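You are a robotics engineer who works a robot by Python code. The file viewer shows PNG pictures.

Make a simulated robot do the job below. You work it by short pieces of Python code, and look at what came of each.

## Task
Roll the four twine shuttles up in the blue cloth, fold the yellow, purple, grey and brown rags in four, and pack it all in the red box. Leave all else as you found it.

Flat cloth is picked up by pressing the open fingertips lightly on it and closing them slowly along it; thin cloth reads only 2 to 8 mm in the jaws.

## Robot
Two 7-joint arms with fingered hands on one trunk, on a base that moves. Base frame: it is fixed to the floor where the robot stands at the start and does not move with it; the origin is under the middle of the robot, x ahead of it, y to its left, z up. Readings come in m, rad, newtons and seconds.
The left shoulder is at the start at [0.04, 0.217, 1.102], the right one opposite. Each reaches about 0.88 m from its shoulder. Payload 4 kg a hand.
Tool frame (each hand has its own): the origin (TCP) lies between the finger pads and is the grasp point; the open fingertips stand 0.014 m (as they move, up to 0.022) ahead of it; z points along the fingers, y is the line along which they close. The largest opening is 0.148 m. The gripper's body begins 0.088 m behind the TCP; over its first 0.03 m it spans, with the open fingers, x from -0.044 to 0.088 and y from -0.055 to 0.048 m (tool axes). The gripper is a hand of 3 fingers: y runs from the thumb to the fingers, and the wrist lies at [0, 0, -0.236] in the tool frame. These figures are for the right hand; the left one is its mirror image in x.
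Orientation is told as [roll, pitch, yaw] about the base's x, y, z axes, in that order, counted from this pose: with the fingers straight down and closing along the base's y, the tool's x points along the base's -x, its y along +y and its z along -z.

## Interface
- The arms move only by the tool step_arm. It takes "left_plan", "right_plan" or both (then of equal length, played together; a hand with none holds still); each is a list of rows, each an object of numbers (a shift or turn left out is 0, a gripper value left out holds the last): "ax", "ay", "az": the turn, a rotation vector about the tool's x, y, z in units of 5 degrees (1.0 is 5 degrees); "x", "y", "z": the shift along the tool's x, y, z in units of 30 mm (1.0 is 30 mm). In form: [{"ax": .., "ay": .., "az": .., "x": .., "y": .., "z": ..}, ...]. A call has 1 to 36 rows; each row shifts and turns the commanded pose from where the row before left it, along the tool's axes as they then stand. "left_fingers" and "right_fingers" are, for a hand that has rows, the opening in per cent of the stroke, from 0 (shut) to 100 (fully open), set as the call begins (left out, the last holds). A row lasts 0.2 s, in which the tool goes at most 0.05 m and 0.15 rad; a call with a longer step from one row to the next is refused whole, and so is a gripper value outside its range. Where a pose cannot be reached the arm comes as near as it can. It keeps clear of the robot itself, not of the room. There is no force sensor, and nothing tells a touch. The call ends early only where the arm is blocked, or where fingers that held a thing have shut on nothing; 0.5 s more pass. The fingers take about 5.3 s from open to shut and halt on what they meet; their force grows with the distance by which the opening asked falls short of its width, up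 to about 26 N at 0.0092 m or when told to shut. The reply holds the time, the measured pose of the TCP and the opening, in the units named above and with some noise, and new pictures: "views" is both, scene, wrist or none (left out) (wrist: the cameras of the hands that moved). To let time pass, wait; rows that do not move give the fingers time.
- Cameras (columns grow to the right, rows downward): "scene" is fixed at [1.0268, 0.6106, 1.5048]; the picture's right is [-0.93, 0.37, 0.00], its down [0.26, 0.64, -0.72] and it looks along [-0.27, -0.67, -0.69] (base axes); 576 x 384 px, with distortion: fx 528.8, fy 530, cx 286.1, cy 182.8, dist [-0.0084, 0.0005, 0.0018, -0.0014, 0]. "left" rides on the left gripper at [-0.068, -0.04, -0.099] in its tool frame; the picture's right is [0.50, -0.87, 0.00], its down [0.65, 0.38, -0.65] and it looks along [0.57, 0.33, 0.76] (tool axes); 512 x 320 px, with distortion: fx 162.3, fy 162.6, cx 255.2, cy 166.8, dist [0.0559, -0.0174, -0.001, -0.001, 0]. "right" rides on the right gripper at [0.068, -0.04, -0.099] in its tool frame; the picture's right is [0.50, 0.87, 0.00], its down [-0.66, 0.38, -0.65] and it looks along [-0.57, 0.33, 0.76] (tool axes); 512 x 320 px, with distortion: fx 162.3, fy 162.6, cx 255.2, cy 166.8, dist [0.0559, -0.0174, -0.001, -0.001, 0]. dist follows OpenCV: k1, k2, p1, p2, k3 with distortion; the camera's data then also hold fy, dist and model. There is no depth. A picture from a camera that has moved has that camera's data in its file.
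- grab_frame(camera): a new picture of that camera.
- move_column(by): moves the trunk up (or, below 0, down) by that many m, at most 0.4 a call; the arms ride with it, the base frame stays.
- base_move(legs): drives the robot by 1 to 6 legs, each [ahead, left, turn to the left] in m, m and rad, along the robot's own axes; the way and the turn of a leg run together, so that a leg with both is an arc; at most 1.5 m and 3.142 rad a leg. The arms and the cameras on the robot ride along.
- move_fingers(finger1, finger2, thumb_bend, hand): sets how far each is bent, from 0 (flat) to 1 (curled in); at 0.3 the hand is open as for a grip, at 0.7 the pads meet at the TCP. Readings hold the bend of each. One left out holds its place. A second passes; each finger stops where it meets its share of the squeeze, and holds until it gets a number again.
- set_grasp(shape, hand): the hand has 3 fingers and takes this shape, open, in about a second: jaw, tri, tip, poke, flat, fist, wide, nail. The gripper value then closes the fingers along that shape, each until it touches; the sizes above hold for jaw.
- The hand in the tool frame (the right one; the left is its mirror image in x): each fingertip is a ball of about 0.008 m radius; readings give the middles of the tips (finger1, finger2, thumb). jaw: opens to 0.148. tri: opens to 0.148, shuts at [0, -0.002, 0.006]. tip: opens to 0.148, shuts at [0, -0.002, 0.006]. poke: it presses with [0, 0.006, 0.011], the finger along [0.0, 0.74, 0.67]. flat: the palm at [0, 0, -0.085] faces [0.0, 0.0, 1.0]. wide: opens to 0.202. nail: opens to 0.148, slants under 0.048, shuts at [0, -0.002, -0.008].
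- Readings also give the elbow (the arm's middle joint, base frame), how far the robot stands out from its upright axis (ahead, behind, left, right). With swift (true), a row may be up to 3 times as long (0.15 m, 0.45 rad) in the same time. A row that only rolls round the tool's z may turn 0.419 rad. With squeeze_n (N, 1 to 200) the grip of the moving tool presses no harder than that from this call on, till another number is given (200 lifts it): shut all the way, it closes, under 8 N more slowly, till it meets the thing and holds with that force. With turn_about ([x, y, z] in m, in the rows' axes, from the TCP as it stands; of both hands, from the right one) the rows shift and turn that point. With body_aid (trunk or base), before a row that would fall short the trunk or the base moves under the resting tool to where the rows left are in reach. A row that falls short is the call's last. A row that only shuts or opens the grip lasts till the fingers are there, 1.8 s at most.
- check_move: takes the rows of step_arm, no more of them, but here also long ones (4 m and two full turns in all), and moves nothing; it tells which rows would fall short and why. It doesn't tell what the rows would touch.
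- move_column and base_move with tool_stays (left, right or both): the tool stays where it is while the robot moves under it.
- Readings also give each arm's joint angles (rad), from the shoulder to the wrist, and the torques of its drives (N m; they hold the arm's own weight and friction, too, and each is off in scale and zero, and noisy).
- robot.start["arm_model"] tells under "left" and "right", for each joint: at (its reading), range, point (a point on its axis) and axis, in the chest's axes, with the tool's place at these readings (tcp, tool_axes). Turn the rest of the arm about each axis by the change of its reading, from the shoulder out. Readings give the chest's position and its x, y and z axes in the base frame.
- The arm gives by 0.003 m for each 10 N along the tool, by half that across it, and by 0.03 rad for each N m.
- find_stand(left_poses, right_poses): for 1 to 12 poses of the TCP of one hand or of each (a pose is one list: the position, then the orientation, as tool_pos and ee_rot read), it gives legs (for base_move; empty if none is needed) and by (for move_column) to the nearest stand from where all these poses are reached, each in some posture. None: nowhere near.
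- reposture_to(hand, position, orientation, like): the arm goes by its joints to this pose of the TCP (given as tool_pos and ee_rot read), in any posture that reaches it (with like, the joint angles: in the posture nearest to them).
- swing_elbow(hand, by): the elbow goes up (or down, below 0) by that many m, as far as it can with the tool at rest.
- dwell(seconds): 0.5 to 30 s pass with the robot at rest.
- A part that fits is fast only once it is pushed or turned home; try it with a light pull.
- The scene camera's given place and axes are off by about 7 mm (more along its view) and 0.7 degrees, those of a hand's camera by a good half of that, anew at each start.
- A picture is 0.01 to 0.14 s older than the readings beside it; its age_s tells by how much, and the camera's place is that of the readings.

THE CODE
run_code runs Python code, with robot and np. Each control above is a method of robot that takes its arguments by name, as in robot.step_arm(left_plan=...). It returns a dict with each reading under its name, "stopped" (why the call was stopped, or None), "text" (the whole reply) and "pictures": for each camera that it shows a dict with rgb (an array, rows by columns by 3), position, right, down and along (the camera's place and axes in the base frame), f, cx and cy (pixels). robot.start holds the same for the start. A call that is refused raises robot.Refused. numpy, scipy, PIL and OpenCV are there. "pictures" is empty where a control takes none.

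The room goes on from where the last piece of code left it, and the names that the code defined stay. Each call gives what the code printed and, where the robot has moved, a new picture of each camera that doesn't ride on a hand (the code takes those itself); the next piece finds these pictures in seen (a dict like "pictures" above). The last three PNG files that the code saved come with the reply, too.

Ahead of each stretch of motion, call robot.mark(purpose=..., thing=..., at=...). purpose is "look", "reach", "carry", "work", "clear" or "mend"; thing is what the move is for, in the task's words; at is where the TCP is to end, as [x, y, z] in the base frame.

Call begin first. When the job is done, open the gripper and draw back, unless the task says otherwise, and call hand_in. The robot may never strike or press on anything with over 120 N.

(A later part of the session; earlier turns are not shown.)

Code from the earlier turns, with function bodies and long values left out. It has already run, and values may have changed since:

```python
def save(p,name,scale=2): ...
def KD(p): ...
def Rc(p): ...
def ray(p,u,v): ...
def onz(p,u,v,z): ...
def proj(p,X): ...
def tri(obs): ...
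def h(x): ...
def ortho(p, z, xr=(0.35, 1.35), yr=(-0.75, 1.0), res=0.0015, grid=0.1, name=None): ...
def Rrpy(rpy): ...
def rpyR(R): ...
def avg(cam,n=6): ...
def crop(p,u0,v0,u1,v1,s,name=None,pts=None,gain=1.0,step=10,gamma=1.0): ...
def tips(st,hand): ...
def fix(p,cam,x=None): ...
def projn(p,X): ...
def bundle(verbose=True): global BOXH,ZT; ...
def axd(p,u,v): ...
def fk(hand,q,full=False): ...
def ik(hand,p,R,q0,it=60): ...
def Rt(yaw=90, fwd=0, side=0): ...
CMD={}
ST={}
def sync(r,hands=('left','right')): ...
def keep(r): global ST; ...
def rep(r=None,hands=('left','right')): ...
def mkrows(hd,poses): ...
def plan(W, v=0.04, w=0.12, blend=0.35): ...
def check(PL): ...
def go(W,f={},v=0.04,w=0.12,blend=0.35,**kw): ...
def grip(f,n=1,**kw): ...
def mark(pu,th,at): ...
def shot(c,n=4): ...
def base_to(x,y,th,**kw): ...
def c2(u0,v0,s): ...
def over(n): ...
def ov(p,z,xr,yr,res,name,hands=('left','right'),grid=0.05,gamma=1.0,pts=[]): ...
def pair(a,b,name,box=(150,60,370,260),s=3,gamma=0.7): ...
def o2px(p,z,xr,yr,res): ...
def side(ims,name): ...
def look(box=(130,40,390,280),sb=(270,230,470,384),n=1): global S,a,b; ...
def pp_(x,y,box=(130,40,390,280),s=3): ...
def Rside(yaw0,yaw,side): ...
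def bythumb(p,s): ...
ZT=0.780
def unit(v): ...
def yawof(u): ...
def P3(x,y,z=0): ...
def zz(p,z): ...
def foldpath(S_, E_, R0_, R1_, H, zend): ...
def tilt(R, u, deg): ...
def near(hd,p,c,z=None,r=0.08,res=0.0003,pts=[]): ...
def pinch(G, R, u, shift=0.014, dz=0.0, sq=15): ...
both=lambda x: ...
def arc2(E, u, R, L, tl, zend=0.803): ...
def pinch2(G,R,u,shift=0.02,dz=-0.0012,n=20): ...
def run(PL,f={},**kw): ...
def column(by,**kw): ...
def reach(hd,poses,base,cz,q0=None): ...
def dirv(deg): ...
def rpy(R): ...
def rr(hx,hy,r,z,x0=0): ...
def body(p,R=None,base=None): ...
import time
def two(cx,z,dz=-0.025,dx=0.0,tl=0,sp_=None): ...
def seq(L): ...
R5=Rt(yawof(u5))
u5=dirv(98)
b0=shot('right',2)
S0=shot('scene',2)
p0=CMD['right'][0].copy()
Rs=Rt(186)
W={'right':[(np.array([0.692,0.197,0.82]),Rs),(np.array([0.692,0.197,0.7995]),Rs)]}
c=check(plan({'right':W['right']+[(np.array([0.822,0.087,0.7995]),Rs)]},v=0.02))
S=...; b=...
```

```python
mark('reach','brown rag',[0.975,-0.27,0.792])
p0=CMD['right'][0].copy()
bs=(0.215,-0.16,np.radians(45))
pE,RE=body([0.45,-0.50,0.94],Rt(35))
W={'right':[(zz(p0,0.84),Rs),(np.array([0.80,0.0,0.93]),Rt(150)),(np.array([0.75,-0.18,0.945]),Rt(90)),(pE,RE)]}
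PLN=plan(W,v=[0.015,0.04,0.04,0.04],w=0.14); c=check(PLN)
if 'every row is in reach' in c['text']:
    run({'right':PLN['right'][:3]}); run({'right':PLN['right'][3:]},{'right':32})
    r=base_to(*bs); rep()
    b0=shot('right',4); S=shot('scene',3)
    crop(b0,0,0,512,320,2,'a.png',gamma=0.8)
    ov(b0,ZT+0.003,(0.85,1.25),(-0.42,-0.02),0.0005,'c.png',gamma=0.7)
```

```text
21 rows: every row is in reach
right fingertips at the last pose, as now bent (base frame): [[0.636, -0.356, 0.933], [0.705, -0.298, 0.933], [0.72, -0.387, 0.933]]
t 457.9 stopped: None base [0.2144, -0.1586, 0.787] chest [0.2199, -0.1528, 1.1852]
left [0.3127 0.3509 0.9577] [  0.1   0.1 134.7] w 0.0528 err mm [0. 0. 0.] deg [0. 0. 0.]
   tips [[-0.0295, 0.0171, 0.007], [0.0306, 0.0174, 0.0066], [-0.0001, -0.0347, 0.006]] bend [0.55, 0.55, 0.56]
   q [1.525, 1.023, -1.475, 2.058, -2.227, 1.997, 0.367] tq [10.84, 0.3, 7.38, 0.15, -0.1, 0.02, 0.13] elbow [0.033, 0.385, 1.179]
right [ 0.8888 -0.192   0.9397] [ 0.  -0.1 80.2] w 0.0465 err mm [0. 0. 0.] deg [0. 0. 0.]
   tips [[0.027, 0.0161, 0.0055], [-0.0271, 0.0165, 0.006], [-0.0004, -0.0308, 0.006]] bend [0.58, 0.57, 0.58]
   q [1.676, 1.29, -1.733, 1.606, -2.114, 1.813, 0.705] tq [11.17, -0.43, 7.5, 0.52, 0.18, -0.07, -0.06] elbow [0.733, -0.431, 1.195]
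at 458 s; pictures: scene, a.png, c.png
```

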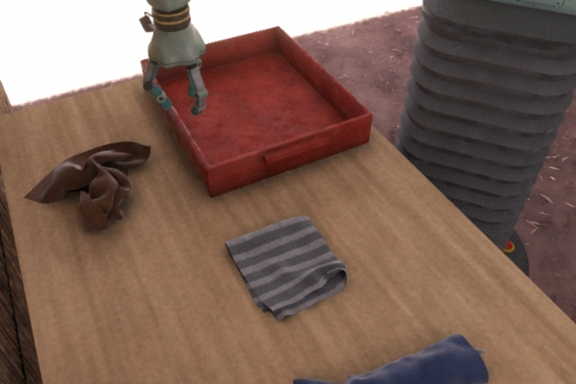

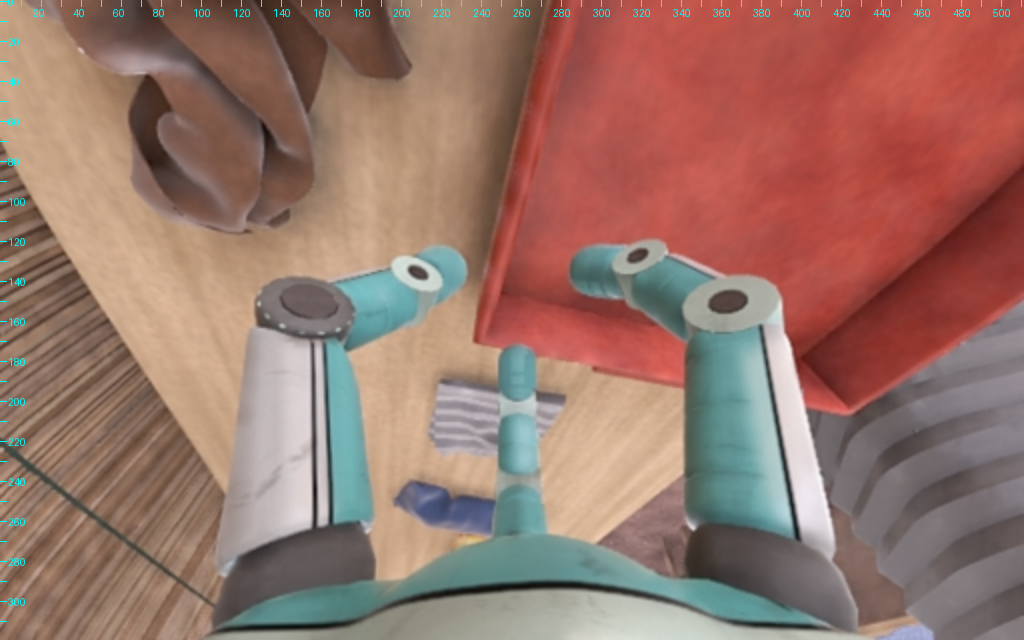

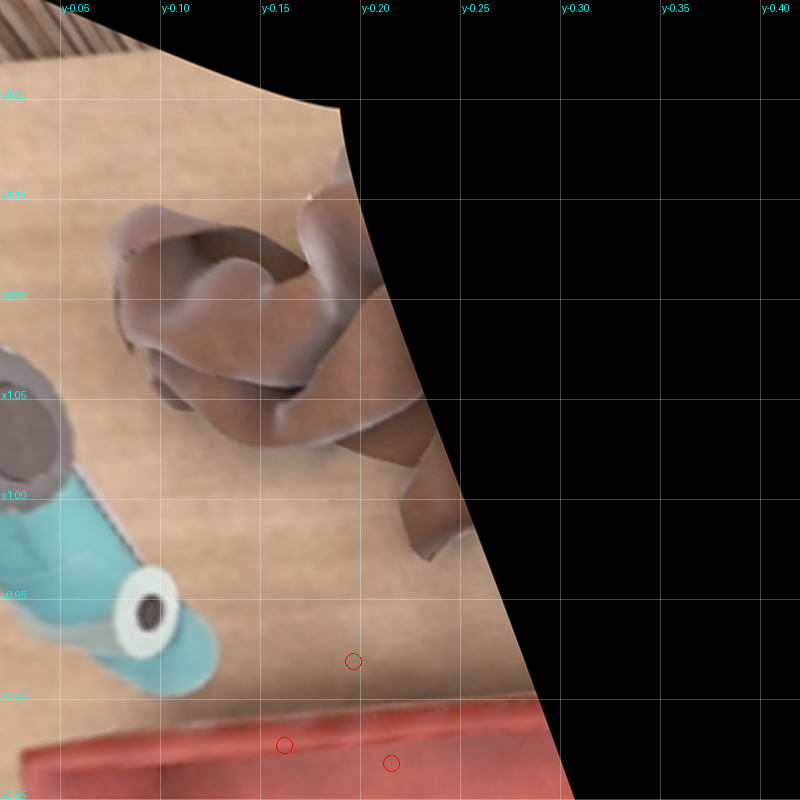

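```python
go({'right':[(np.array([0.915,-0.275,0.925]),Rt(62))]},v=0.025)
b=shot('right',4); S=shot('scene',4)
side([crop(b,90,0,270,160,5,gamma=0.7),crop(b0,130,0,230,80,5,gamma=0.7)],'a.png'); crop(S,90,120,170,200,10,'b.png',gamma=0.55)
```

```text
at 460 s; pictures: scene, a.png, b.png
```

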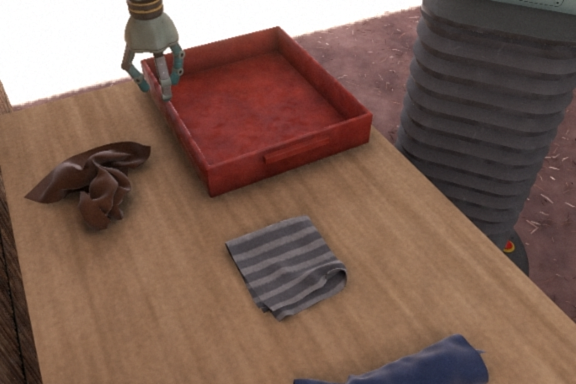

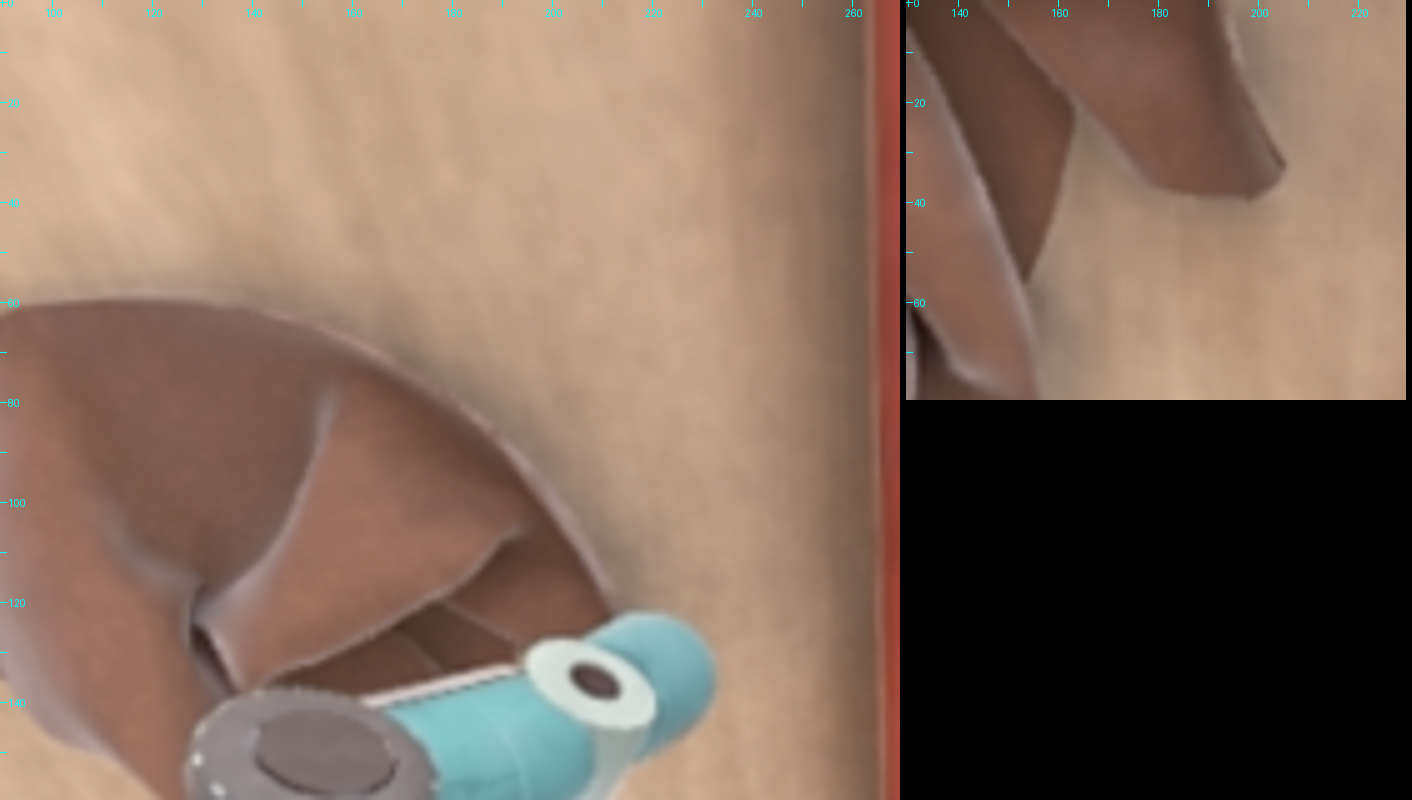

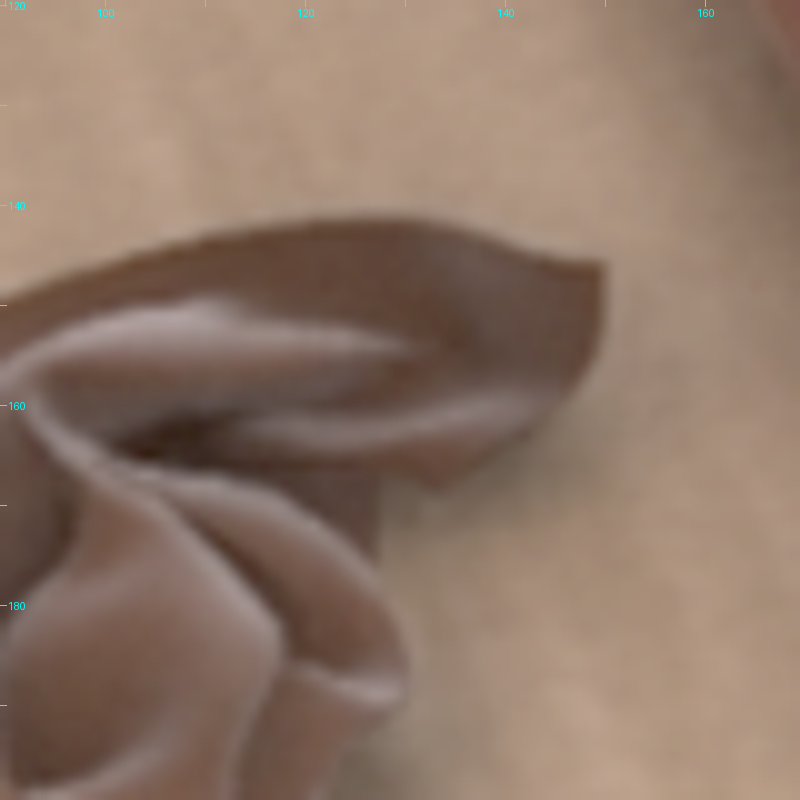

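```python
print(tri([(S,150,145.7),(b0,205.5,32.5)]))
print(tri([(S,133,168.5),(b0,180,37)]))
def curve(P,n=200):
    P=np.array(P,float); s=np.r_[0,np.cumsum(np.linalg.norm(np.diff(P,axis=0),axis=1))]; t=np.linspace(0,s[-1],n)
    return np.stack([np.interp(t,s,P[:,0]),np.interp(t,s,P[:,1])],1)
def match(p,pts,q,cv):
    cv=curve(cv); out=[]
    for u,v in pts:
        best=min(((tri([(p,u,v),(q,*c)]),c) for c in cv),key=lambda t:np.linalg.norm(np.cross(t[0][0]-q['position'],ray(q,*t[1])[1])))
        print((u,v),best[0],best[1].round(0)); out.append(best[0][0])
    return out
_=match(S,[(144,145),(138,143),(130,141.3),(118,142),(105,145)],b,[(222,138),(214,122),(205,106),(195,93),(182,80),(168,70),(152,63),(135,59.5),(115,59)])
_=match(S,[(149.7,152),(147.5,158),(143,162.5),(138,166)],b0,[(205.5,32.5),(204,37),(199,39.3),(188,38.7),(180,37)])
```

```text
(array([ 0.9633, -0.2391,  0.8188]), [0.0009, 0.0009])
(array([ 1.0023, -0.2211,  0.786 ]), [0.0053, 0.0053])
(144, 145) (array([ 0.9743, -0.254 ,  0.8126]), [0.0001, 0.0001]) [213. 120.]
(138, 143) (array([ 0.984 , -0.2719,  0.8071]), [0.0001, 0.0001]) [204. 105.]
(130, 141.3) (array([ 0.9978, -0.2891,  0.8028]), [0.0, 0.0]) [192.  90.]
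(118, 142) (array([ 1.0208, -0.3057,  0.7955]), [0.0001, 0.0001]) [171.  72.]
(105, 145) (array([ 1.0473, -0.3135,  0.7898]), [0.0002, 0.0002]) [148.  62.]
(149.7, 152) (array([ 0.968 , -0.2314,  0.8102]), [0.0, 0.0]) [201.  38.]
(147.5, 158) (array([ 0.9751, -0.2273,  0.8   ]), [0.0, 0.0]) [196.  39.]
(143, 162.5) (array([ 0.9858, -0.2233,  0.795 ]), [0.0, 0.0]) [188.  39.]
(138, 166) (array([ 0.9961, -0.2211,  0.791 ]), [0.0008, 0.0008]) [180.  37.]
at 460 s; pictures: none, as the robot has not moved
```

```python
u6=dirv(8); R6=Rt(yawof(u6)); g6=np.array([0.976,-0.245,0.8065])
go({'right':[(zz(g6-0.005*u6,0.885),R6),(zz(g6-0.007*u6,0.845),R6),(g6-0.007*u6,R6)]},v=[0.022,0.018,0.01],blend=0.2); rep(hands=['right'])
b=shot('right',3); S=shot('scene',3)
side([crop(b,160,60,370,230,4,gamma=0.7),crop(S,100,90,200,180,8,gamma=0.6)],'a.png')
```

```text
t 462.8 stopped: None base [0.2144, -0.1587, 0.787] chest [0.2205, -0.1547, 1.1853]
right [ 0.9694 -0.2471  0.8065] [ 0.  0. 98.] w 0.0465 err mm [ 0.3 -1.1  0. ] deg [0. 0. 0.]
   tips [[0.027, 0.0161, 0.0055], [-0.0271, 0.0165, 0.006], [-0.0004, -0.0308, 0.006]] bend [0.58, 0.57, 0.58]
   q [1.326, 1.162, -1.702, 1.068, -1.892, 1.429, 0.136] tq [12.5, 4.46, 6.28, 0.37, 0.05, -0.07, -0.01] elbow [0.745, -0.392, 1.14]
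at 463 s; pictures: scene, a.png
```

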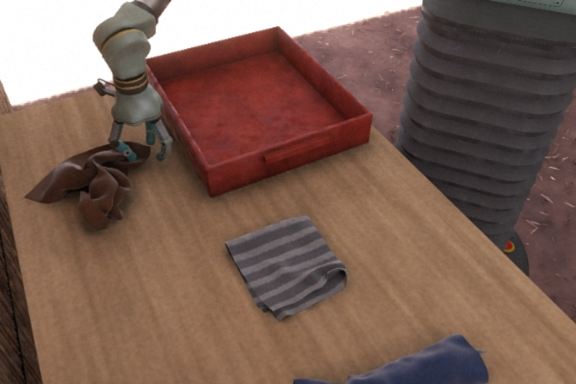

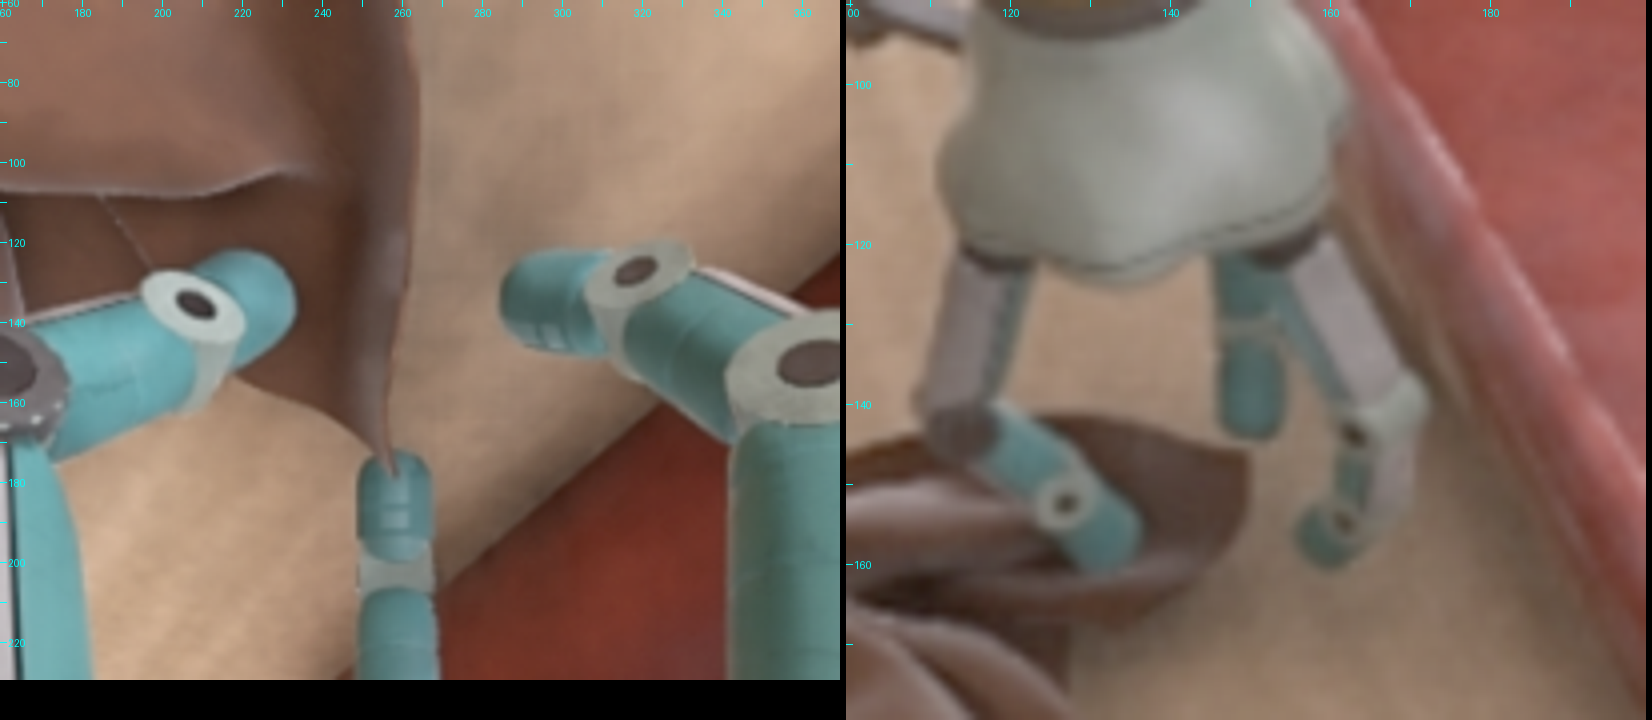

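```python
run(plan({'right':[(g6-0.001*u6,R6)]},v=0.006/8),{'right':0},squeeze_n=18)
if ST['right_gripper_width']>0.006: grip({'right':0})
rep(hands=['right'])
b=shot('right',3); S=shot('scene',3)
side([crop(b,160,60,370,230,4,gamma=0.7),crop(S,100,90,200,180,8,gamma=0.6)],'a.png')
W=[(np.array([0.98,-0.245,0.85]),R6),(np.array([0.995,-0.24,0.98]),Rt(95,5)),(np.array([0.97,-0.2,1.15]),Rt(90,15)),(np.array([0.88,-0.08,1.27]),Rt(85,18)),(np.array([0.75,0.04,1.27]),Rt(80,10)),body([0.48,-0.075,1.23],Rt(30))]
c=check(plan({'right':W},v=0.04))
```

```text
t 466.8 stopped: None base [0.2144, -0.1587, 0.787] chest [0.2205, -0.1547, 1.1852]
right [ 0.9754 -0.2462  0.8061] [ 0.  -0.1 98. ] w 0.0 err mm [ 0.4 -1.1 -0.4] deg [0.1 0.  0. ]
   tips [[0.0079, 0.0059, 0.0065], [-0.0089, 0.0066, 0.0079], [-0.0002, -0.0043, 0.0083]] bend [0.69, 0.68, 0.7]
   q [1.325, 1.143, -1.7, 1.023, -1.881, 1.435, 0.106] tq [13.12, 3.85, 5.82, 0.19, 0.18, 0.12, -0.08] elbow [0.747, -0.385, 1.139]
23 rows: every row is in reach
right fingertips at the last pose, as now bent (base frame): [[0.599, 0.12, 1.223], [0.602, 0.137, 1.223], [0.61, 0.125, 1.222]]
at 469 s; pictures: scene, a.png
```

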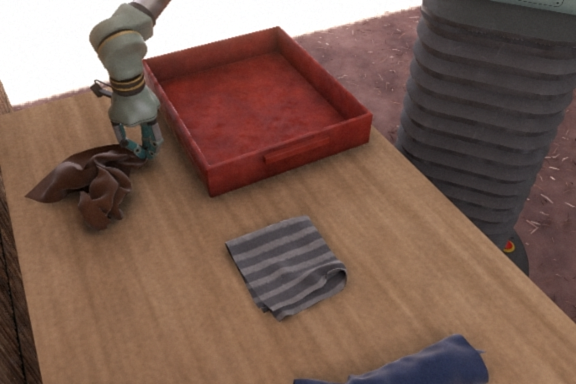

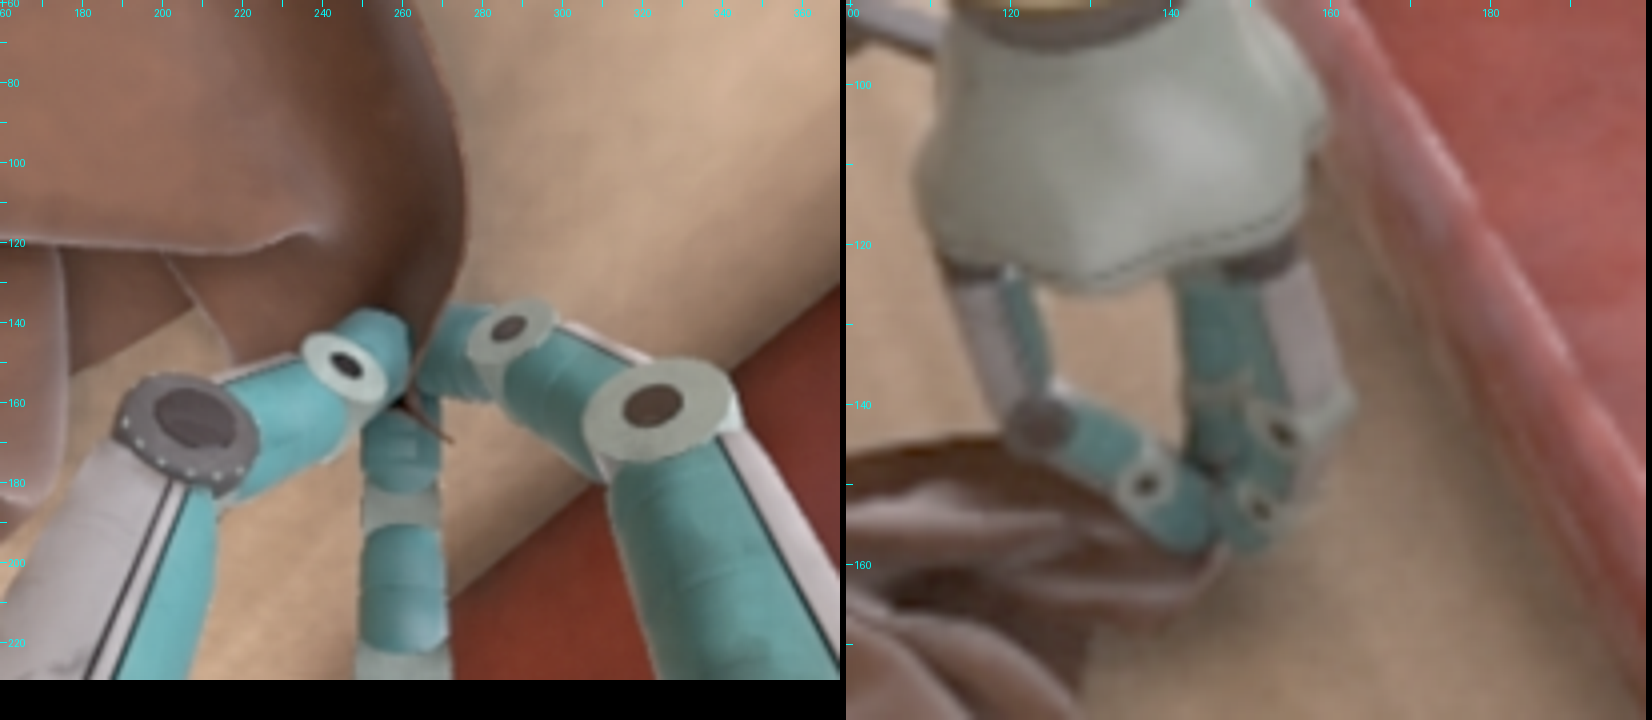

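```python
mark('carry','brown rag',[0.625,0.075,1.23])
PLN=plan({'right':W},v=[0.012,0.03,0.04,0.035,0.035,0.03]); n=len(PLN['right']); k=int(np.argmax([p[2]>1.19 for p,_ in PLN['right']]))+1
run({'right':PLN['right'][:k]}); S0=shot('scene',1); b0=shot('right',1)
side([crop(S0,0,0,300,260,3,gamma=0.6),crop(b0,100,0,400,260,3,gamma=0.7)],'a.png'); print(ST['right_gripper_width'],CMD['right'][0])
```

```text
0.0 [ 0.9299 -0.1466  1.2034]
at 474 s; pictures: scene, a.png
```

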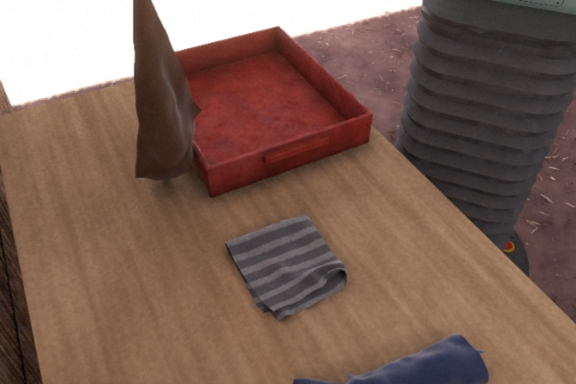

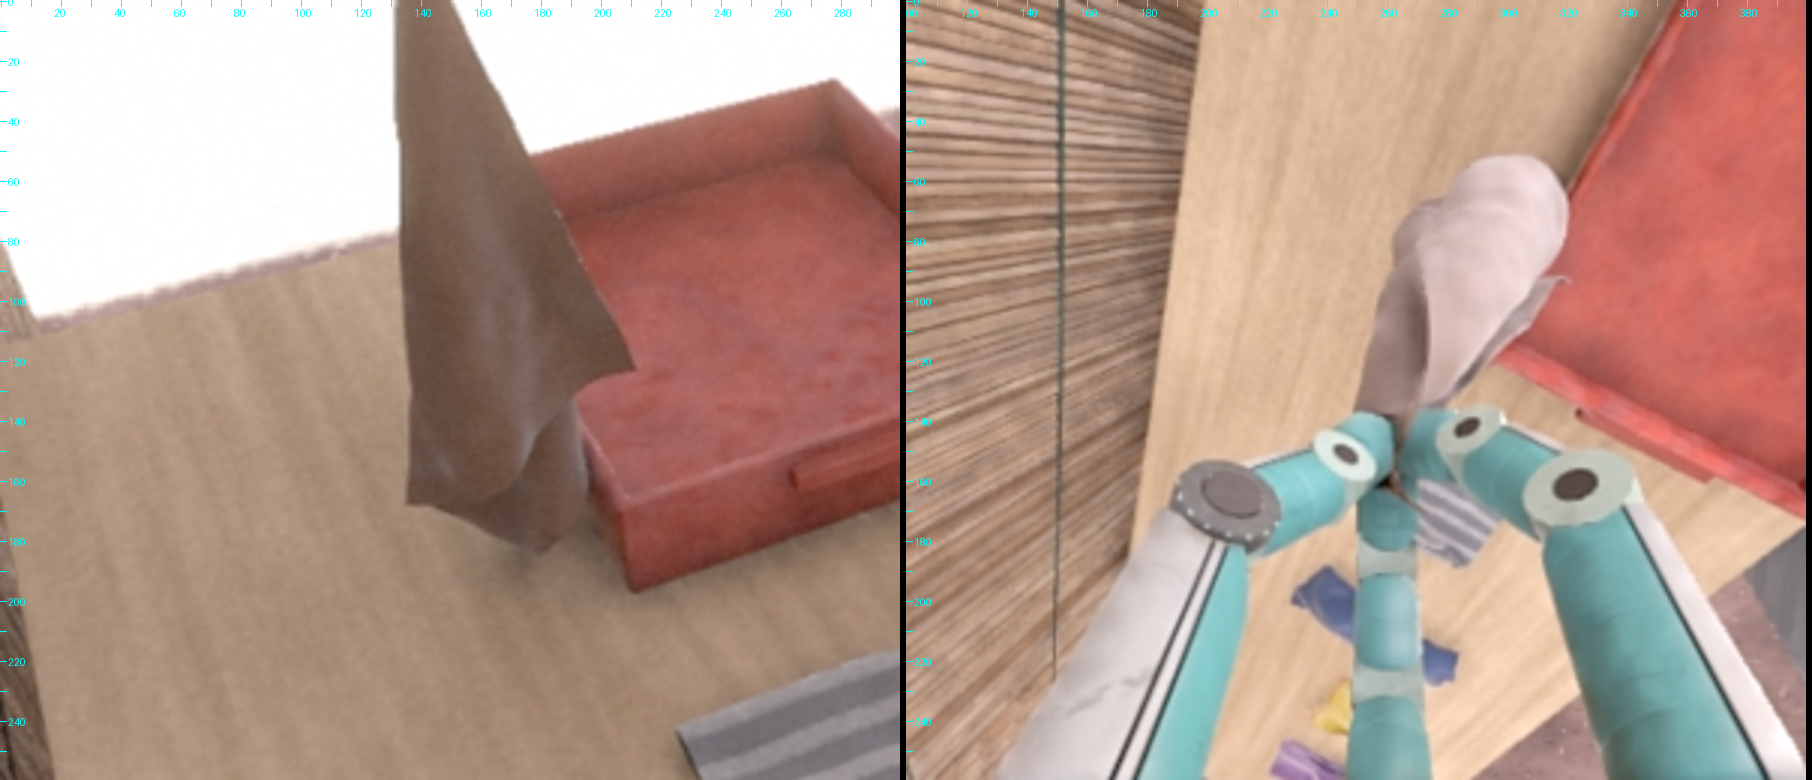

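```python
W2=[(np.array([0.88,-0.075,1.272]),Rt(85,18)),(np.array([0.75,0.04,1.272]),Rt(78,10)),body([0.48,-0.075,1.235],Rt(22))]
go({'right':W2},v=0.033)
WS2=(0.14,0.11,0.083)
r=base_to(*WS2); rep(); time.sleep(3)
S=shot('scene',2); a=shot('left',2); b=shot('right',2)
crop(S,280,0,480,260,4,'a.png',gamma=0.6); side([crop(a,200,100,400,300,4,gamma=0.7),crop(b,170,0,370,200,4,gamma=0.8)],'b.png')
```

```text
t 483.4 stopped: None base [0.1419, 0.1085, 0.089] chest [0.1455, 0.1125, 1.1848]
left [0.5402 0.4377 0.9584] [ 0.   0.1 94.6] w 0.0528 err mm [0. 0. 0.] deg [0. 0. 0.]
   tips [[-0.0295, 0.0171, 0.007], [0.0306, 0.0174, 0.0066], [-0.0001, -0.0347, 0.006]] bend [0.55, 0.55, 0.56]
   q [1.527, 1.023, -1.473, 2.063, -2.227, 1.998, 0.368] tq [10.86, 0.65, 7.5, -0.67, -0.07, -0.07, 0.11] elbow [0.35, 0.645, 1.179]
right [0.6211 0.0788 1.236 ] [ 0.2 -0.1 27.1] w 0.0 err mm [0. 0. 0.] deg [0. 0. 0.]
   tips [[0.0072, 0.006, 0.0065], [-0.0062, 0.0078, 0.0074], [-0.0002, -0.0043, 0.0083]] bend [0.69, 0.68, 0.7]
   q [2.08, 0.321, -1.428, 1.388, -2.11, 2.499, 1.389] tq [17.14, 0.65, 6.27, -0.86, 0.1, 0.02, 0.0] elbow [0.515, -0.16, 1.363]
at 488 s; pictures: scene, a.png, b.png
```

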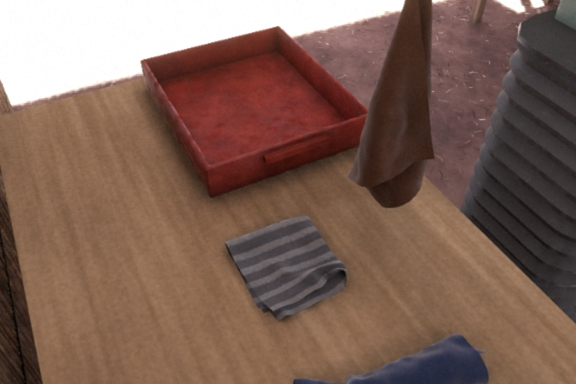

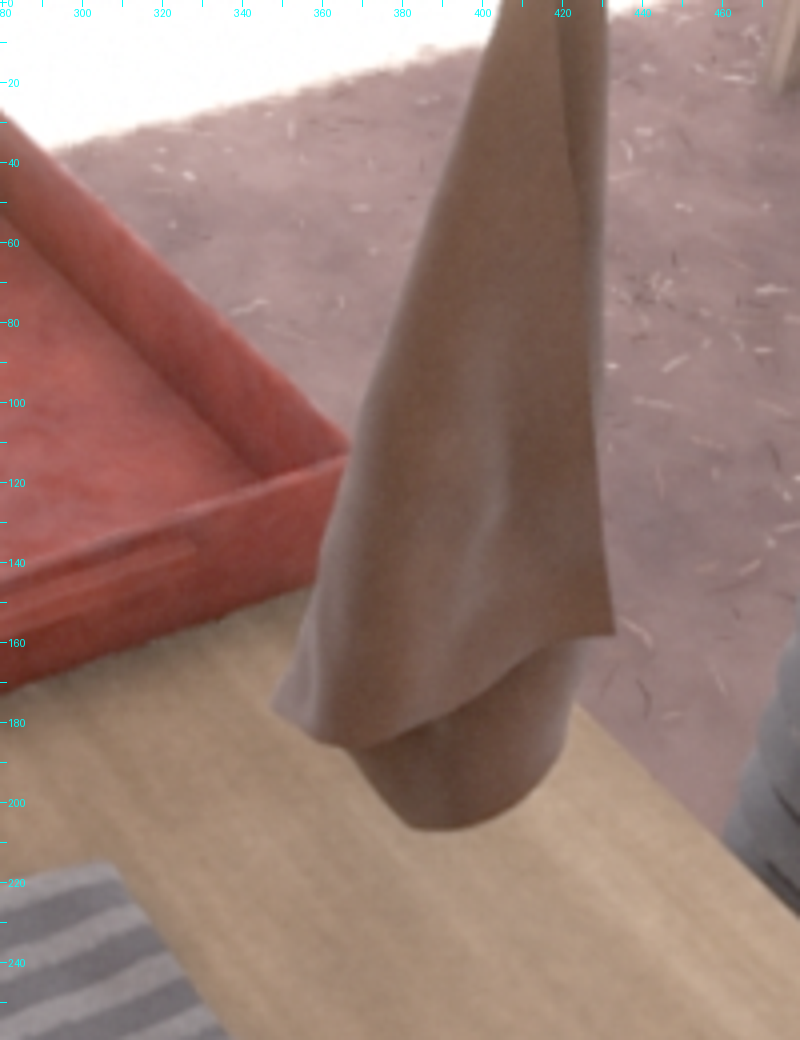

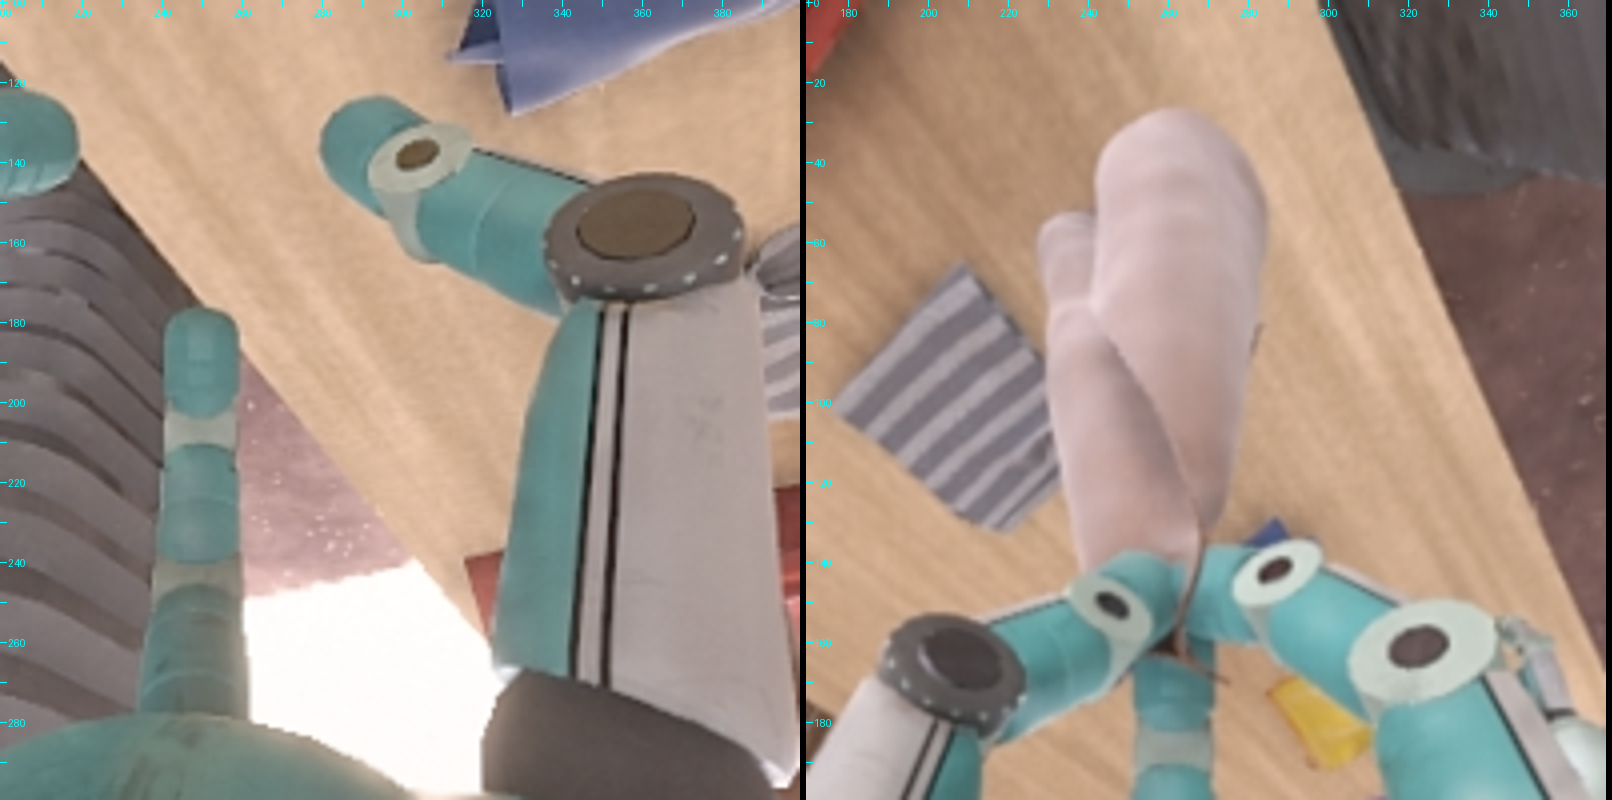

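```python
X,e=tri([(S,433,158),(b,283.3,80)]); T=np.array(ST['right_tool_pos']); print(X,e,np.linalg.norm(X-T))
print(tri([(S,347.3,176.5),(b,231,54)]))
for az,tl in [(127,62),(140,62),(150,55),(160,55)]:
    RL=tilt(Rt(az),dirv(az),tl); cp=X+[0.005,-0.015,0.02]; pre=cp-0.11*RL[:,2]
    print(az,tl,pre); check(plan({'left':[(pre+[0,0.1,0.02],tilt(Rt(115),dirv(115),35)),(pre,RL),(cp,RL)]},v=0.03,w=0.08))
```

```text
[0.5766 0.1236 0.9529] [0.0027, 0.0027] 0.2900711666616545
(array([0.6621, 0.0285, 0.8591]), [0.0037, 0.0037])
127 62 [0.5231 0.1862 1.0245]
19 rows: left hand would fall short: row 13, 14, 15 (row 13: joint 4 at its end (1 is at the shoulder); short by 0.007 m and 0.035 rad; another posture of the arm reaches the last pose; with body_aid the robot looks for a place from which the rows are in reach)
left fingertips at the last pose, as now bent (base frame): [[0.562, 0.105, 0.943], [0.579, 0.082, 0.996], [0.613, 0.125, 0.969]]
140 62 [0.5072 0.171  1.0245]
21 rows: left hand would fall short: row 12, 13, 14, 15, 16, 17 (row 12: joint 4 at its end (1 is at the shoulder); short by 0.013 m and 0.087 rad; another posture of the arm reaches the last pose; with body_aid the robot looks for a place from which the rows are in reach)
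left fingertips at the last pose, as now bent (base frame): [[0.564, 0.101, 0.943], [0.585, 0.083, 0.996], [0.608, 0.132, 0.97]]
150 55 [0.5036 0.1537 1.036 ]
22 rows: left hand would fall short: row 12, 13, 14, 15, 16, 17, 18 (row 12: joint 4 at its end (1 is at the shoulder); short by 0.011 m and 0.07 rad; another posture of the arm reaches the last pose; with body_aid the robot looks for a place from which the rows are in reach)
left fingertips at the last pose, as now bent (base frame): [[0.562, 0.1, 0.944], [0.592, 0.082, 0.993], [0.603, 0.137, 0.969]]
160 55 [0.4969 0.1394 1.036 ]
24 rows: left hand would fall short: row 11, 12, 13, 14, 15, 16, 17, 18, 19, 20 (row 11: joint 4 at its end (1 is at the shoulder); short by 0.007 m and 0.035 rad; another posture of the arm reaches the last pose; with body_aid the robot looks for a place from which the rows are in reach)
left fingertips at the last pose, as now bent (base frame): [[0.564, 0.096, 0.944], [0.596, 0.084, 0.993], [0.598, 0.14, 0.969]]
at 493 s; pictures: scene
```

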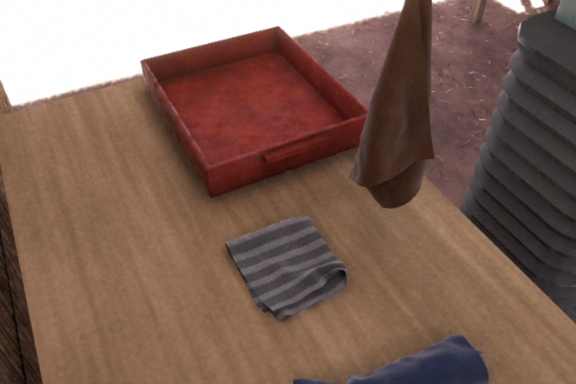

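```python
RL=tilt(Rt(122),dirv(122),58); cp=np.array([0.622,0.118,0.968]); pre=cp-0.105*RL[:,2]
W={'right':[(np.array([0.632,0.072,1.236]),Rt(18)),(np.array([0.642,0.066,1.236]),Rt(10))],
   'left':[(pre+[-0.005,0.11,0.0],tilt(Rt(110),dirv(110),32)),(pre,RL)]}
c=check(plan({'right':W['right']+[W['right'][-1]],'left':W['left']+[(cp+0.01*RL[:,2],RL)]},v=0.03,w=0.08))
if 'every row is in reach' in c['text']:
    mark('reach','brown rag',cp)
    go(W,{'left':40},v=0.025,w=0.08); rep(); time.sleep(3)
    S=shot('scene',2); a=shot('left',2); b=shot('right',2)
    crop(S,280,0,530,250,4,'a.png',gamma=0.6); side([crop(a,160,20,340,260,4,gamma=0.6),crop(b,190,0,370,200,4,gamma=0.9)],'b.png')
```

```text
18 rows: every row is in reach
left fingertips at the last pose, as now bent (base frame): [[0.605, 0.11, 0.933], [0.622, 0.083, 0.984], [0.659, 0.125, 0.959]]
right fingertips at the last pose, as now bent (base frame): [[0.634, 0.069, 1.228], [0.647, 0.073, 1.228], [0.642, 0.06, 1.227]]
t 501.2 stopped: None base [0.1419, 0.1084, 0.089] chest [0.1455, 0.1122, 1.1848]
left [0.5747 0.1938 1.0234] [  0.2  58.  122.3] w 0.0581 err mm [-0.1  0.3 -0.2] deg [-0.1  0.1  0.1]
   tips [[-0.0318, 0.0197, 0.0054], [0.0315, 0.0183, 0.0066], [0.0, -0.0371, 0.0065]] bend [0.54, 0.54, 0.54]
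   q [0.923, 0.81, -0.878, 2.377, -2.358, 1.206, 1.531] tq [9.75, 2.83, 6.55, 0.92, -0.14, -0.42, 0.04] elbow [0.364, 0.598, 1.039]
right [0.6419 0.0635 1.2348] [ 0.   0.1 10.1] w 0.0 err mm [-0.1 -2.5 -1.2] deg [-0.   0.1  0.1]
   tips [[0.0076, 0.007, 0.0069], [-0.0062, 0.0078, 0.0074], [-0.0002, -0.0043, 0.0083]] bend [0.69, 0.68, 0.7]
   q [2.075, 0.33, -1.452, 1.318, -2.161, 2.529, 1.574] tq [18.05, 0.71, 6.0, -0.41, 0.13, 0.11, 0.01] elbow [0.516, -0.163, 1.361]
at 506 s; pictures: scene, a.png, b.png
```

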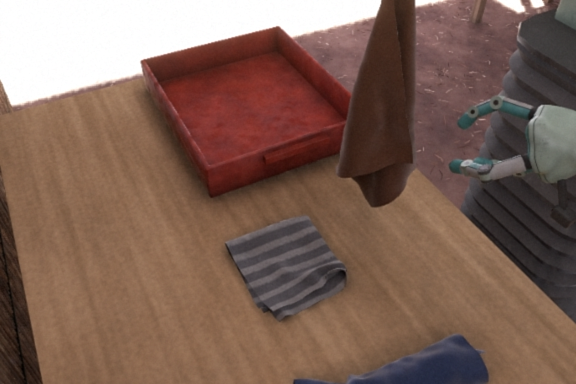

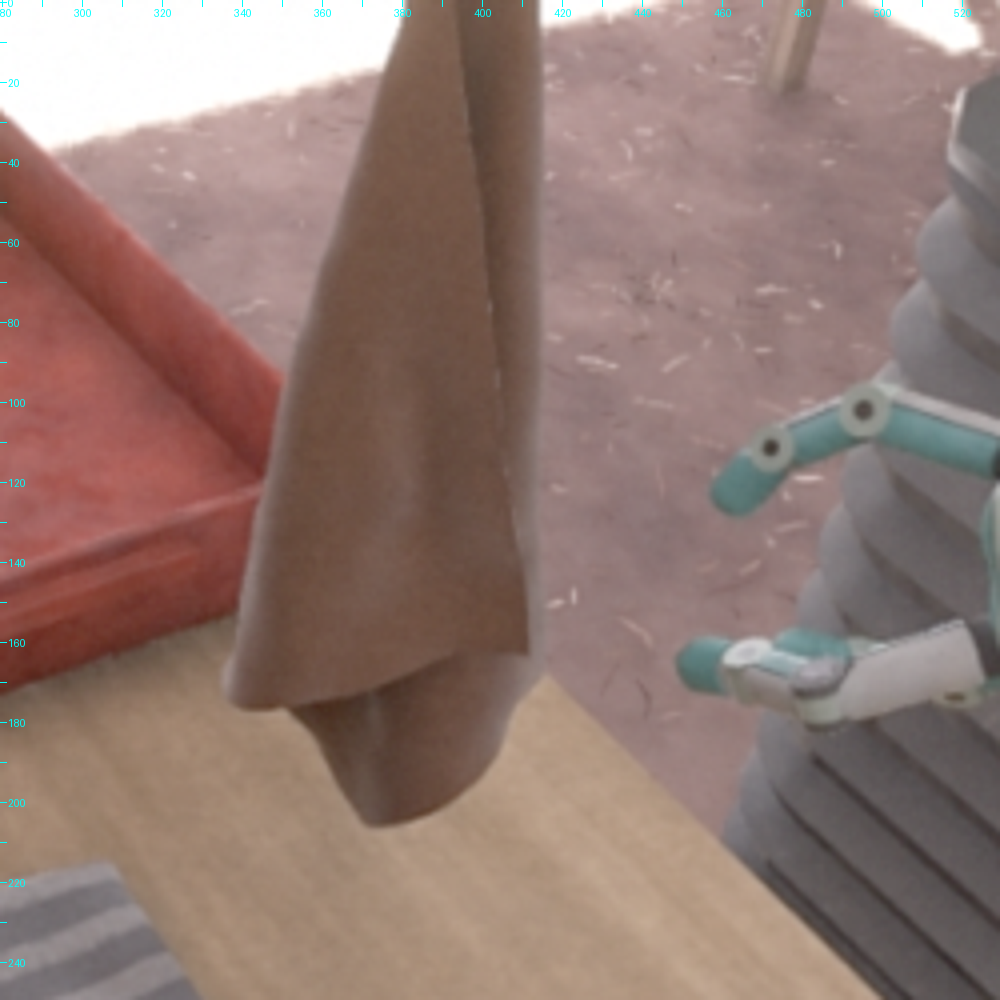

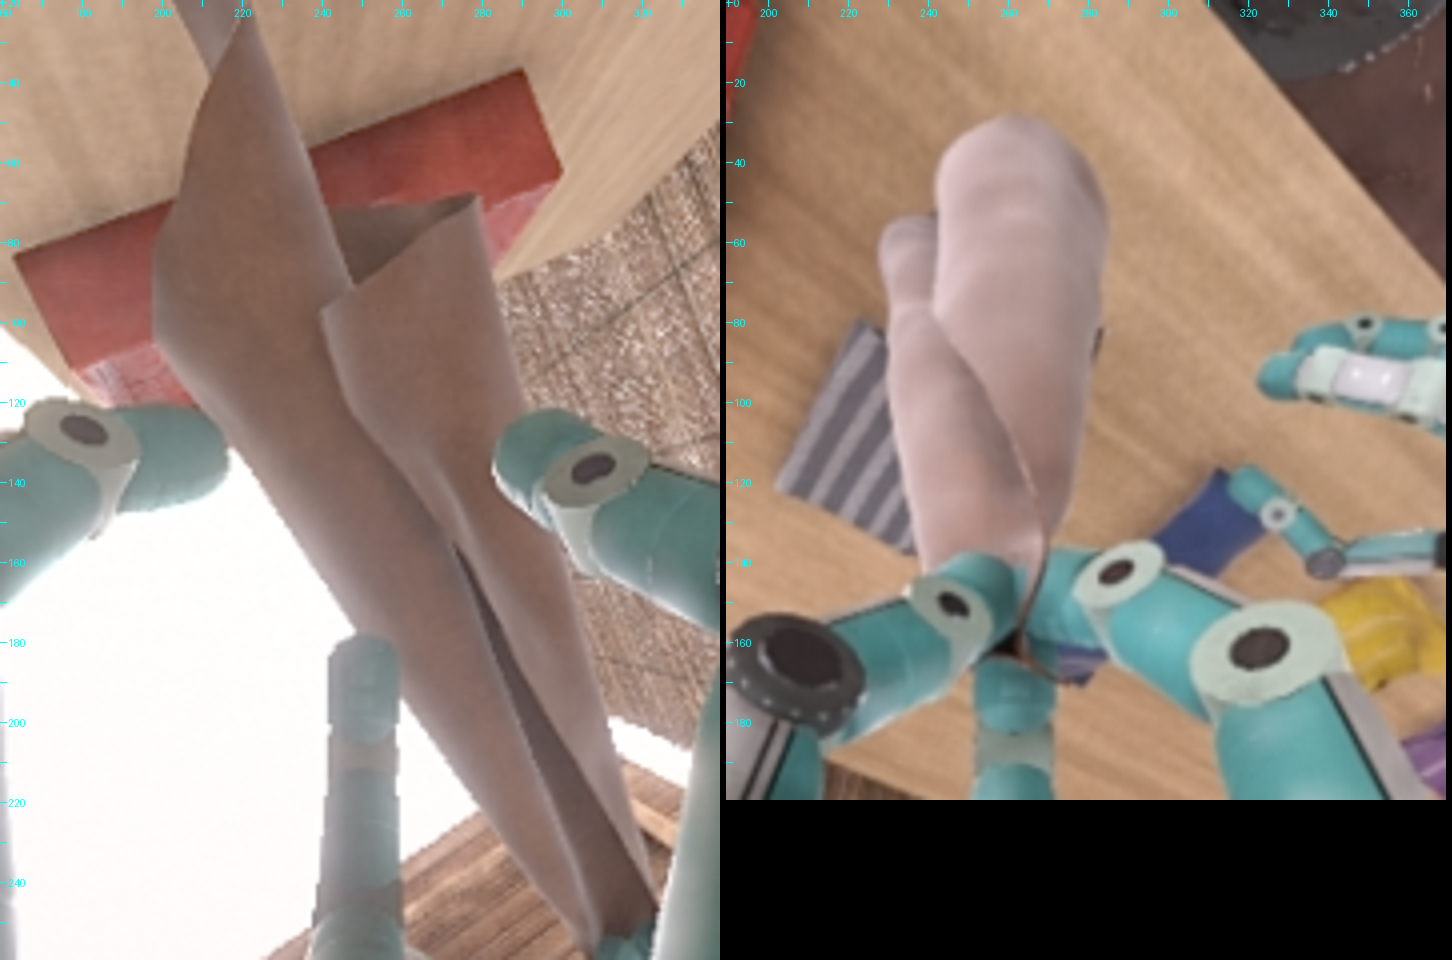

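```python
Pl,Rl=CMD['left']; tc=lambda X:(Rl.T@(X-Pl)).round(3)
X,e=tri([(S,411.5,163),(a,239.5,97.5),(b,283.3,81.3)]); print(X,e,tc(X))
print('edge up'); E_=match(S,[(411,148),(408.5,131),(406,110),(402.5,80),(398,40)],a,[(239.5,97.5),(241.5,108),(247,122),(258,135),(268,149),(275,158),(287,178),(303,205),(322,243)]); print([tc(p) for p in E_])
print('bottom edge'); E_=match(S,[(402,162.3),(392,163.5),(380,169),(365,174)],a,[(239.5,97.5),(248,91),(260,81),(270,73),(278,68)]); print([tc(p) for p in E_])
print('body bottom tip',tri([(S,374,206),(a,219,22)]),tc(tri([(S,374,206),(a,219,22)])[0]))
print('body bulge',tri([(S,416.5,165),(a,197.5,92)]),tc(tri([(S,416.5,165),(a,197.5,92)])[0]))
print(a['position'],b['position'])
```

```text
[0.612  0.119  0.9514] [0.0023, 0.0005, 0.0025] [-0.017  0.008  0.109]
edge up
(411, 148) (array([0.6101, 0.1117, 0.9749]), [0.0001, 0.0001]) [245. 118.]
(408.5, 131) (array([0.6188, 0.1086, 1.0082]), [0.0001, 0.0001]) [261. 139.]
(406, 110) (array([0.6283, 0.1055, 1.047 ]), [0.0, 0.0]) [278. 163.]
(402.5, 80) (array([0.6374, 0.0972, 1.0947]), [0.0001, 0.0001]) [294. 190.]
(398, 40) (array([0.6469, 0.0851, 1.1511]), [0.0, 0.0]) [309. 218.]
[array([0.005, 0.013, 0.101]), array([0.037, 0.008, 0.089]), array([0.074, 0.001, 0.075]), array([ 0.121, -0.002,  0.06 ]), array([ 0.177, -0.004,  0.043])]
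bottom edge
(402, 162.3) (array([0.62  , 0.1097, 0.9471]), [0.0, 0.0]) [243.  95.]
(392, 163.5) (array([0.6321, 0.1013, 0.9417]), [0.0, 0.0]) [248.  91.]
(380, 169) (array([0.6516, 0.0993, 0.9351]), [0.0, 0.0]) [258.  83.]
(365, 174) (array([0.674 , 0.0931, 0.927 ]), [0.0, 0.0]) [268.  74.]
[array([-0.015,  0.006,  0.121]), array([-0.012,  0.   ,  0.135]), array([-0.011, -0.015,  0.149]), array([-0.009, -0.031,  0.168])]
body bottom tip (array([0.6413, 0.0851, 0.836 ]), [0.0025, 0.0025]) [-0.092  0.001  0.207]
body bulge (array([0.5734, 0.0911, 0.9145]), [0.0039, 0.0039]) [-0.047  0.056  0.131]
[0.5459 0.3174 1.0185] [0.5832 0.011  1.3366]
at 506 s; pictures: none, as the robot has not moved
```

```python
Pg=Pl+Rl@[0.003,0.012,0.111]
go({'left':[(Pl+Rl@[0.003,0.013,0.06],Rl)]},{'left':24},v=0.012)
go({'left':[(Pg,Rl)]},v=0.01); rep(hands=['left'])
S=shot('scene',2); a=shot('left',2); b=shot('right',2)
side([crop(S,360,110,470,220,7,gamma=0.6),crop(a,180,80,340,240,5,gamma=0.6)],'a.png'); crop(b,230,30,340,140,7,'b.png',gamma=0.9)
```

```text
t 511.8 stopped: None base [0.1419, 0.1084, 0.089] chest [0.146, 0.1117, 1.1849]
left [0.6155 0.1059 0.9675] [  0.2  58.  122.2] w 0.036 err mm [ 0.1 -0.1  0.1] deg [-0.1  0.1  0. ]
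   tips [[-0.0221, 0.013, 0.0061], [0.022, 0.0132, 0.0061], [-0.001, -0.0269, 0.0063]] bend [0.61, 0.61, 0.6]
   q [0.892, 0.532, -1.031, 2.178, -2.615, 1.199, 1.553] tq [10.88, 1.31, 6.44, 1.77, -0.22, -0.52, -0.03] elbow [0.41, 0.517, 0.992]
at 513 s; pictures: scene, a.png, b.png
```

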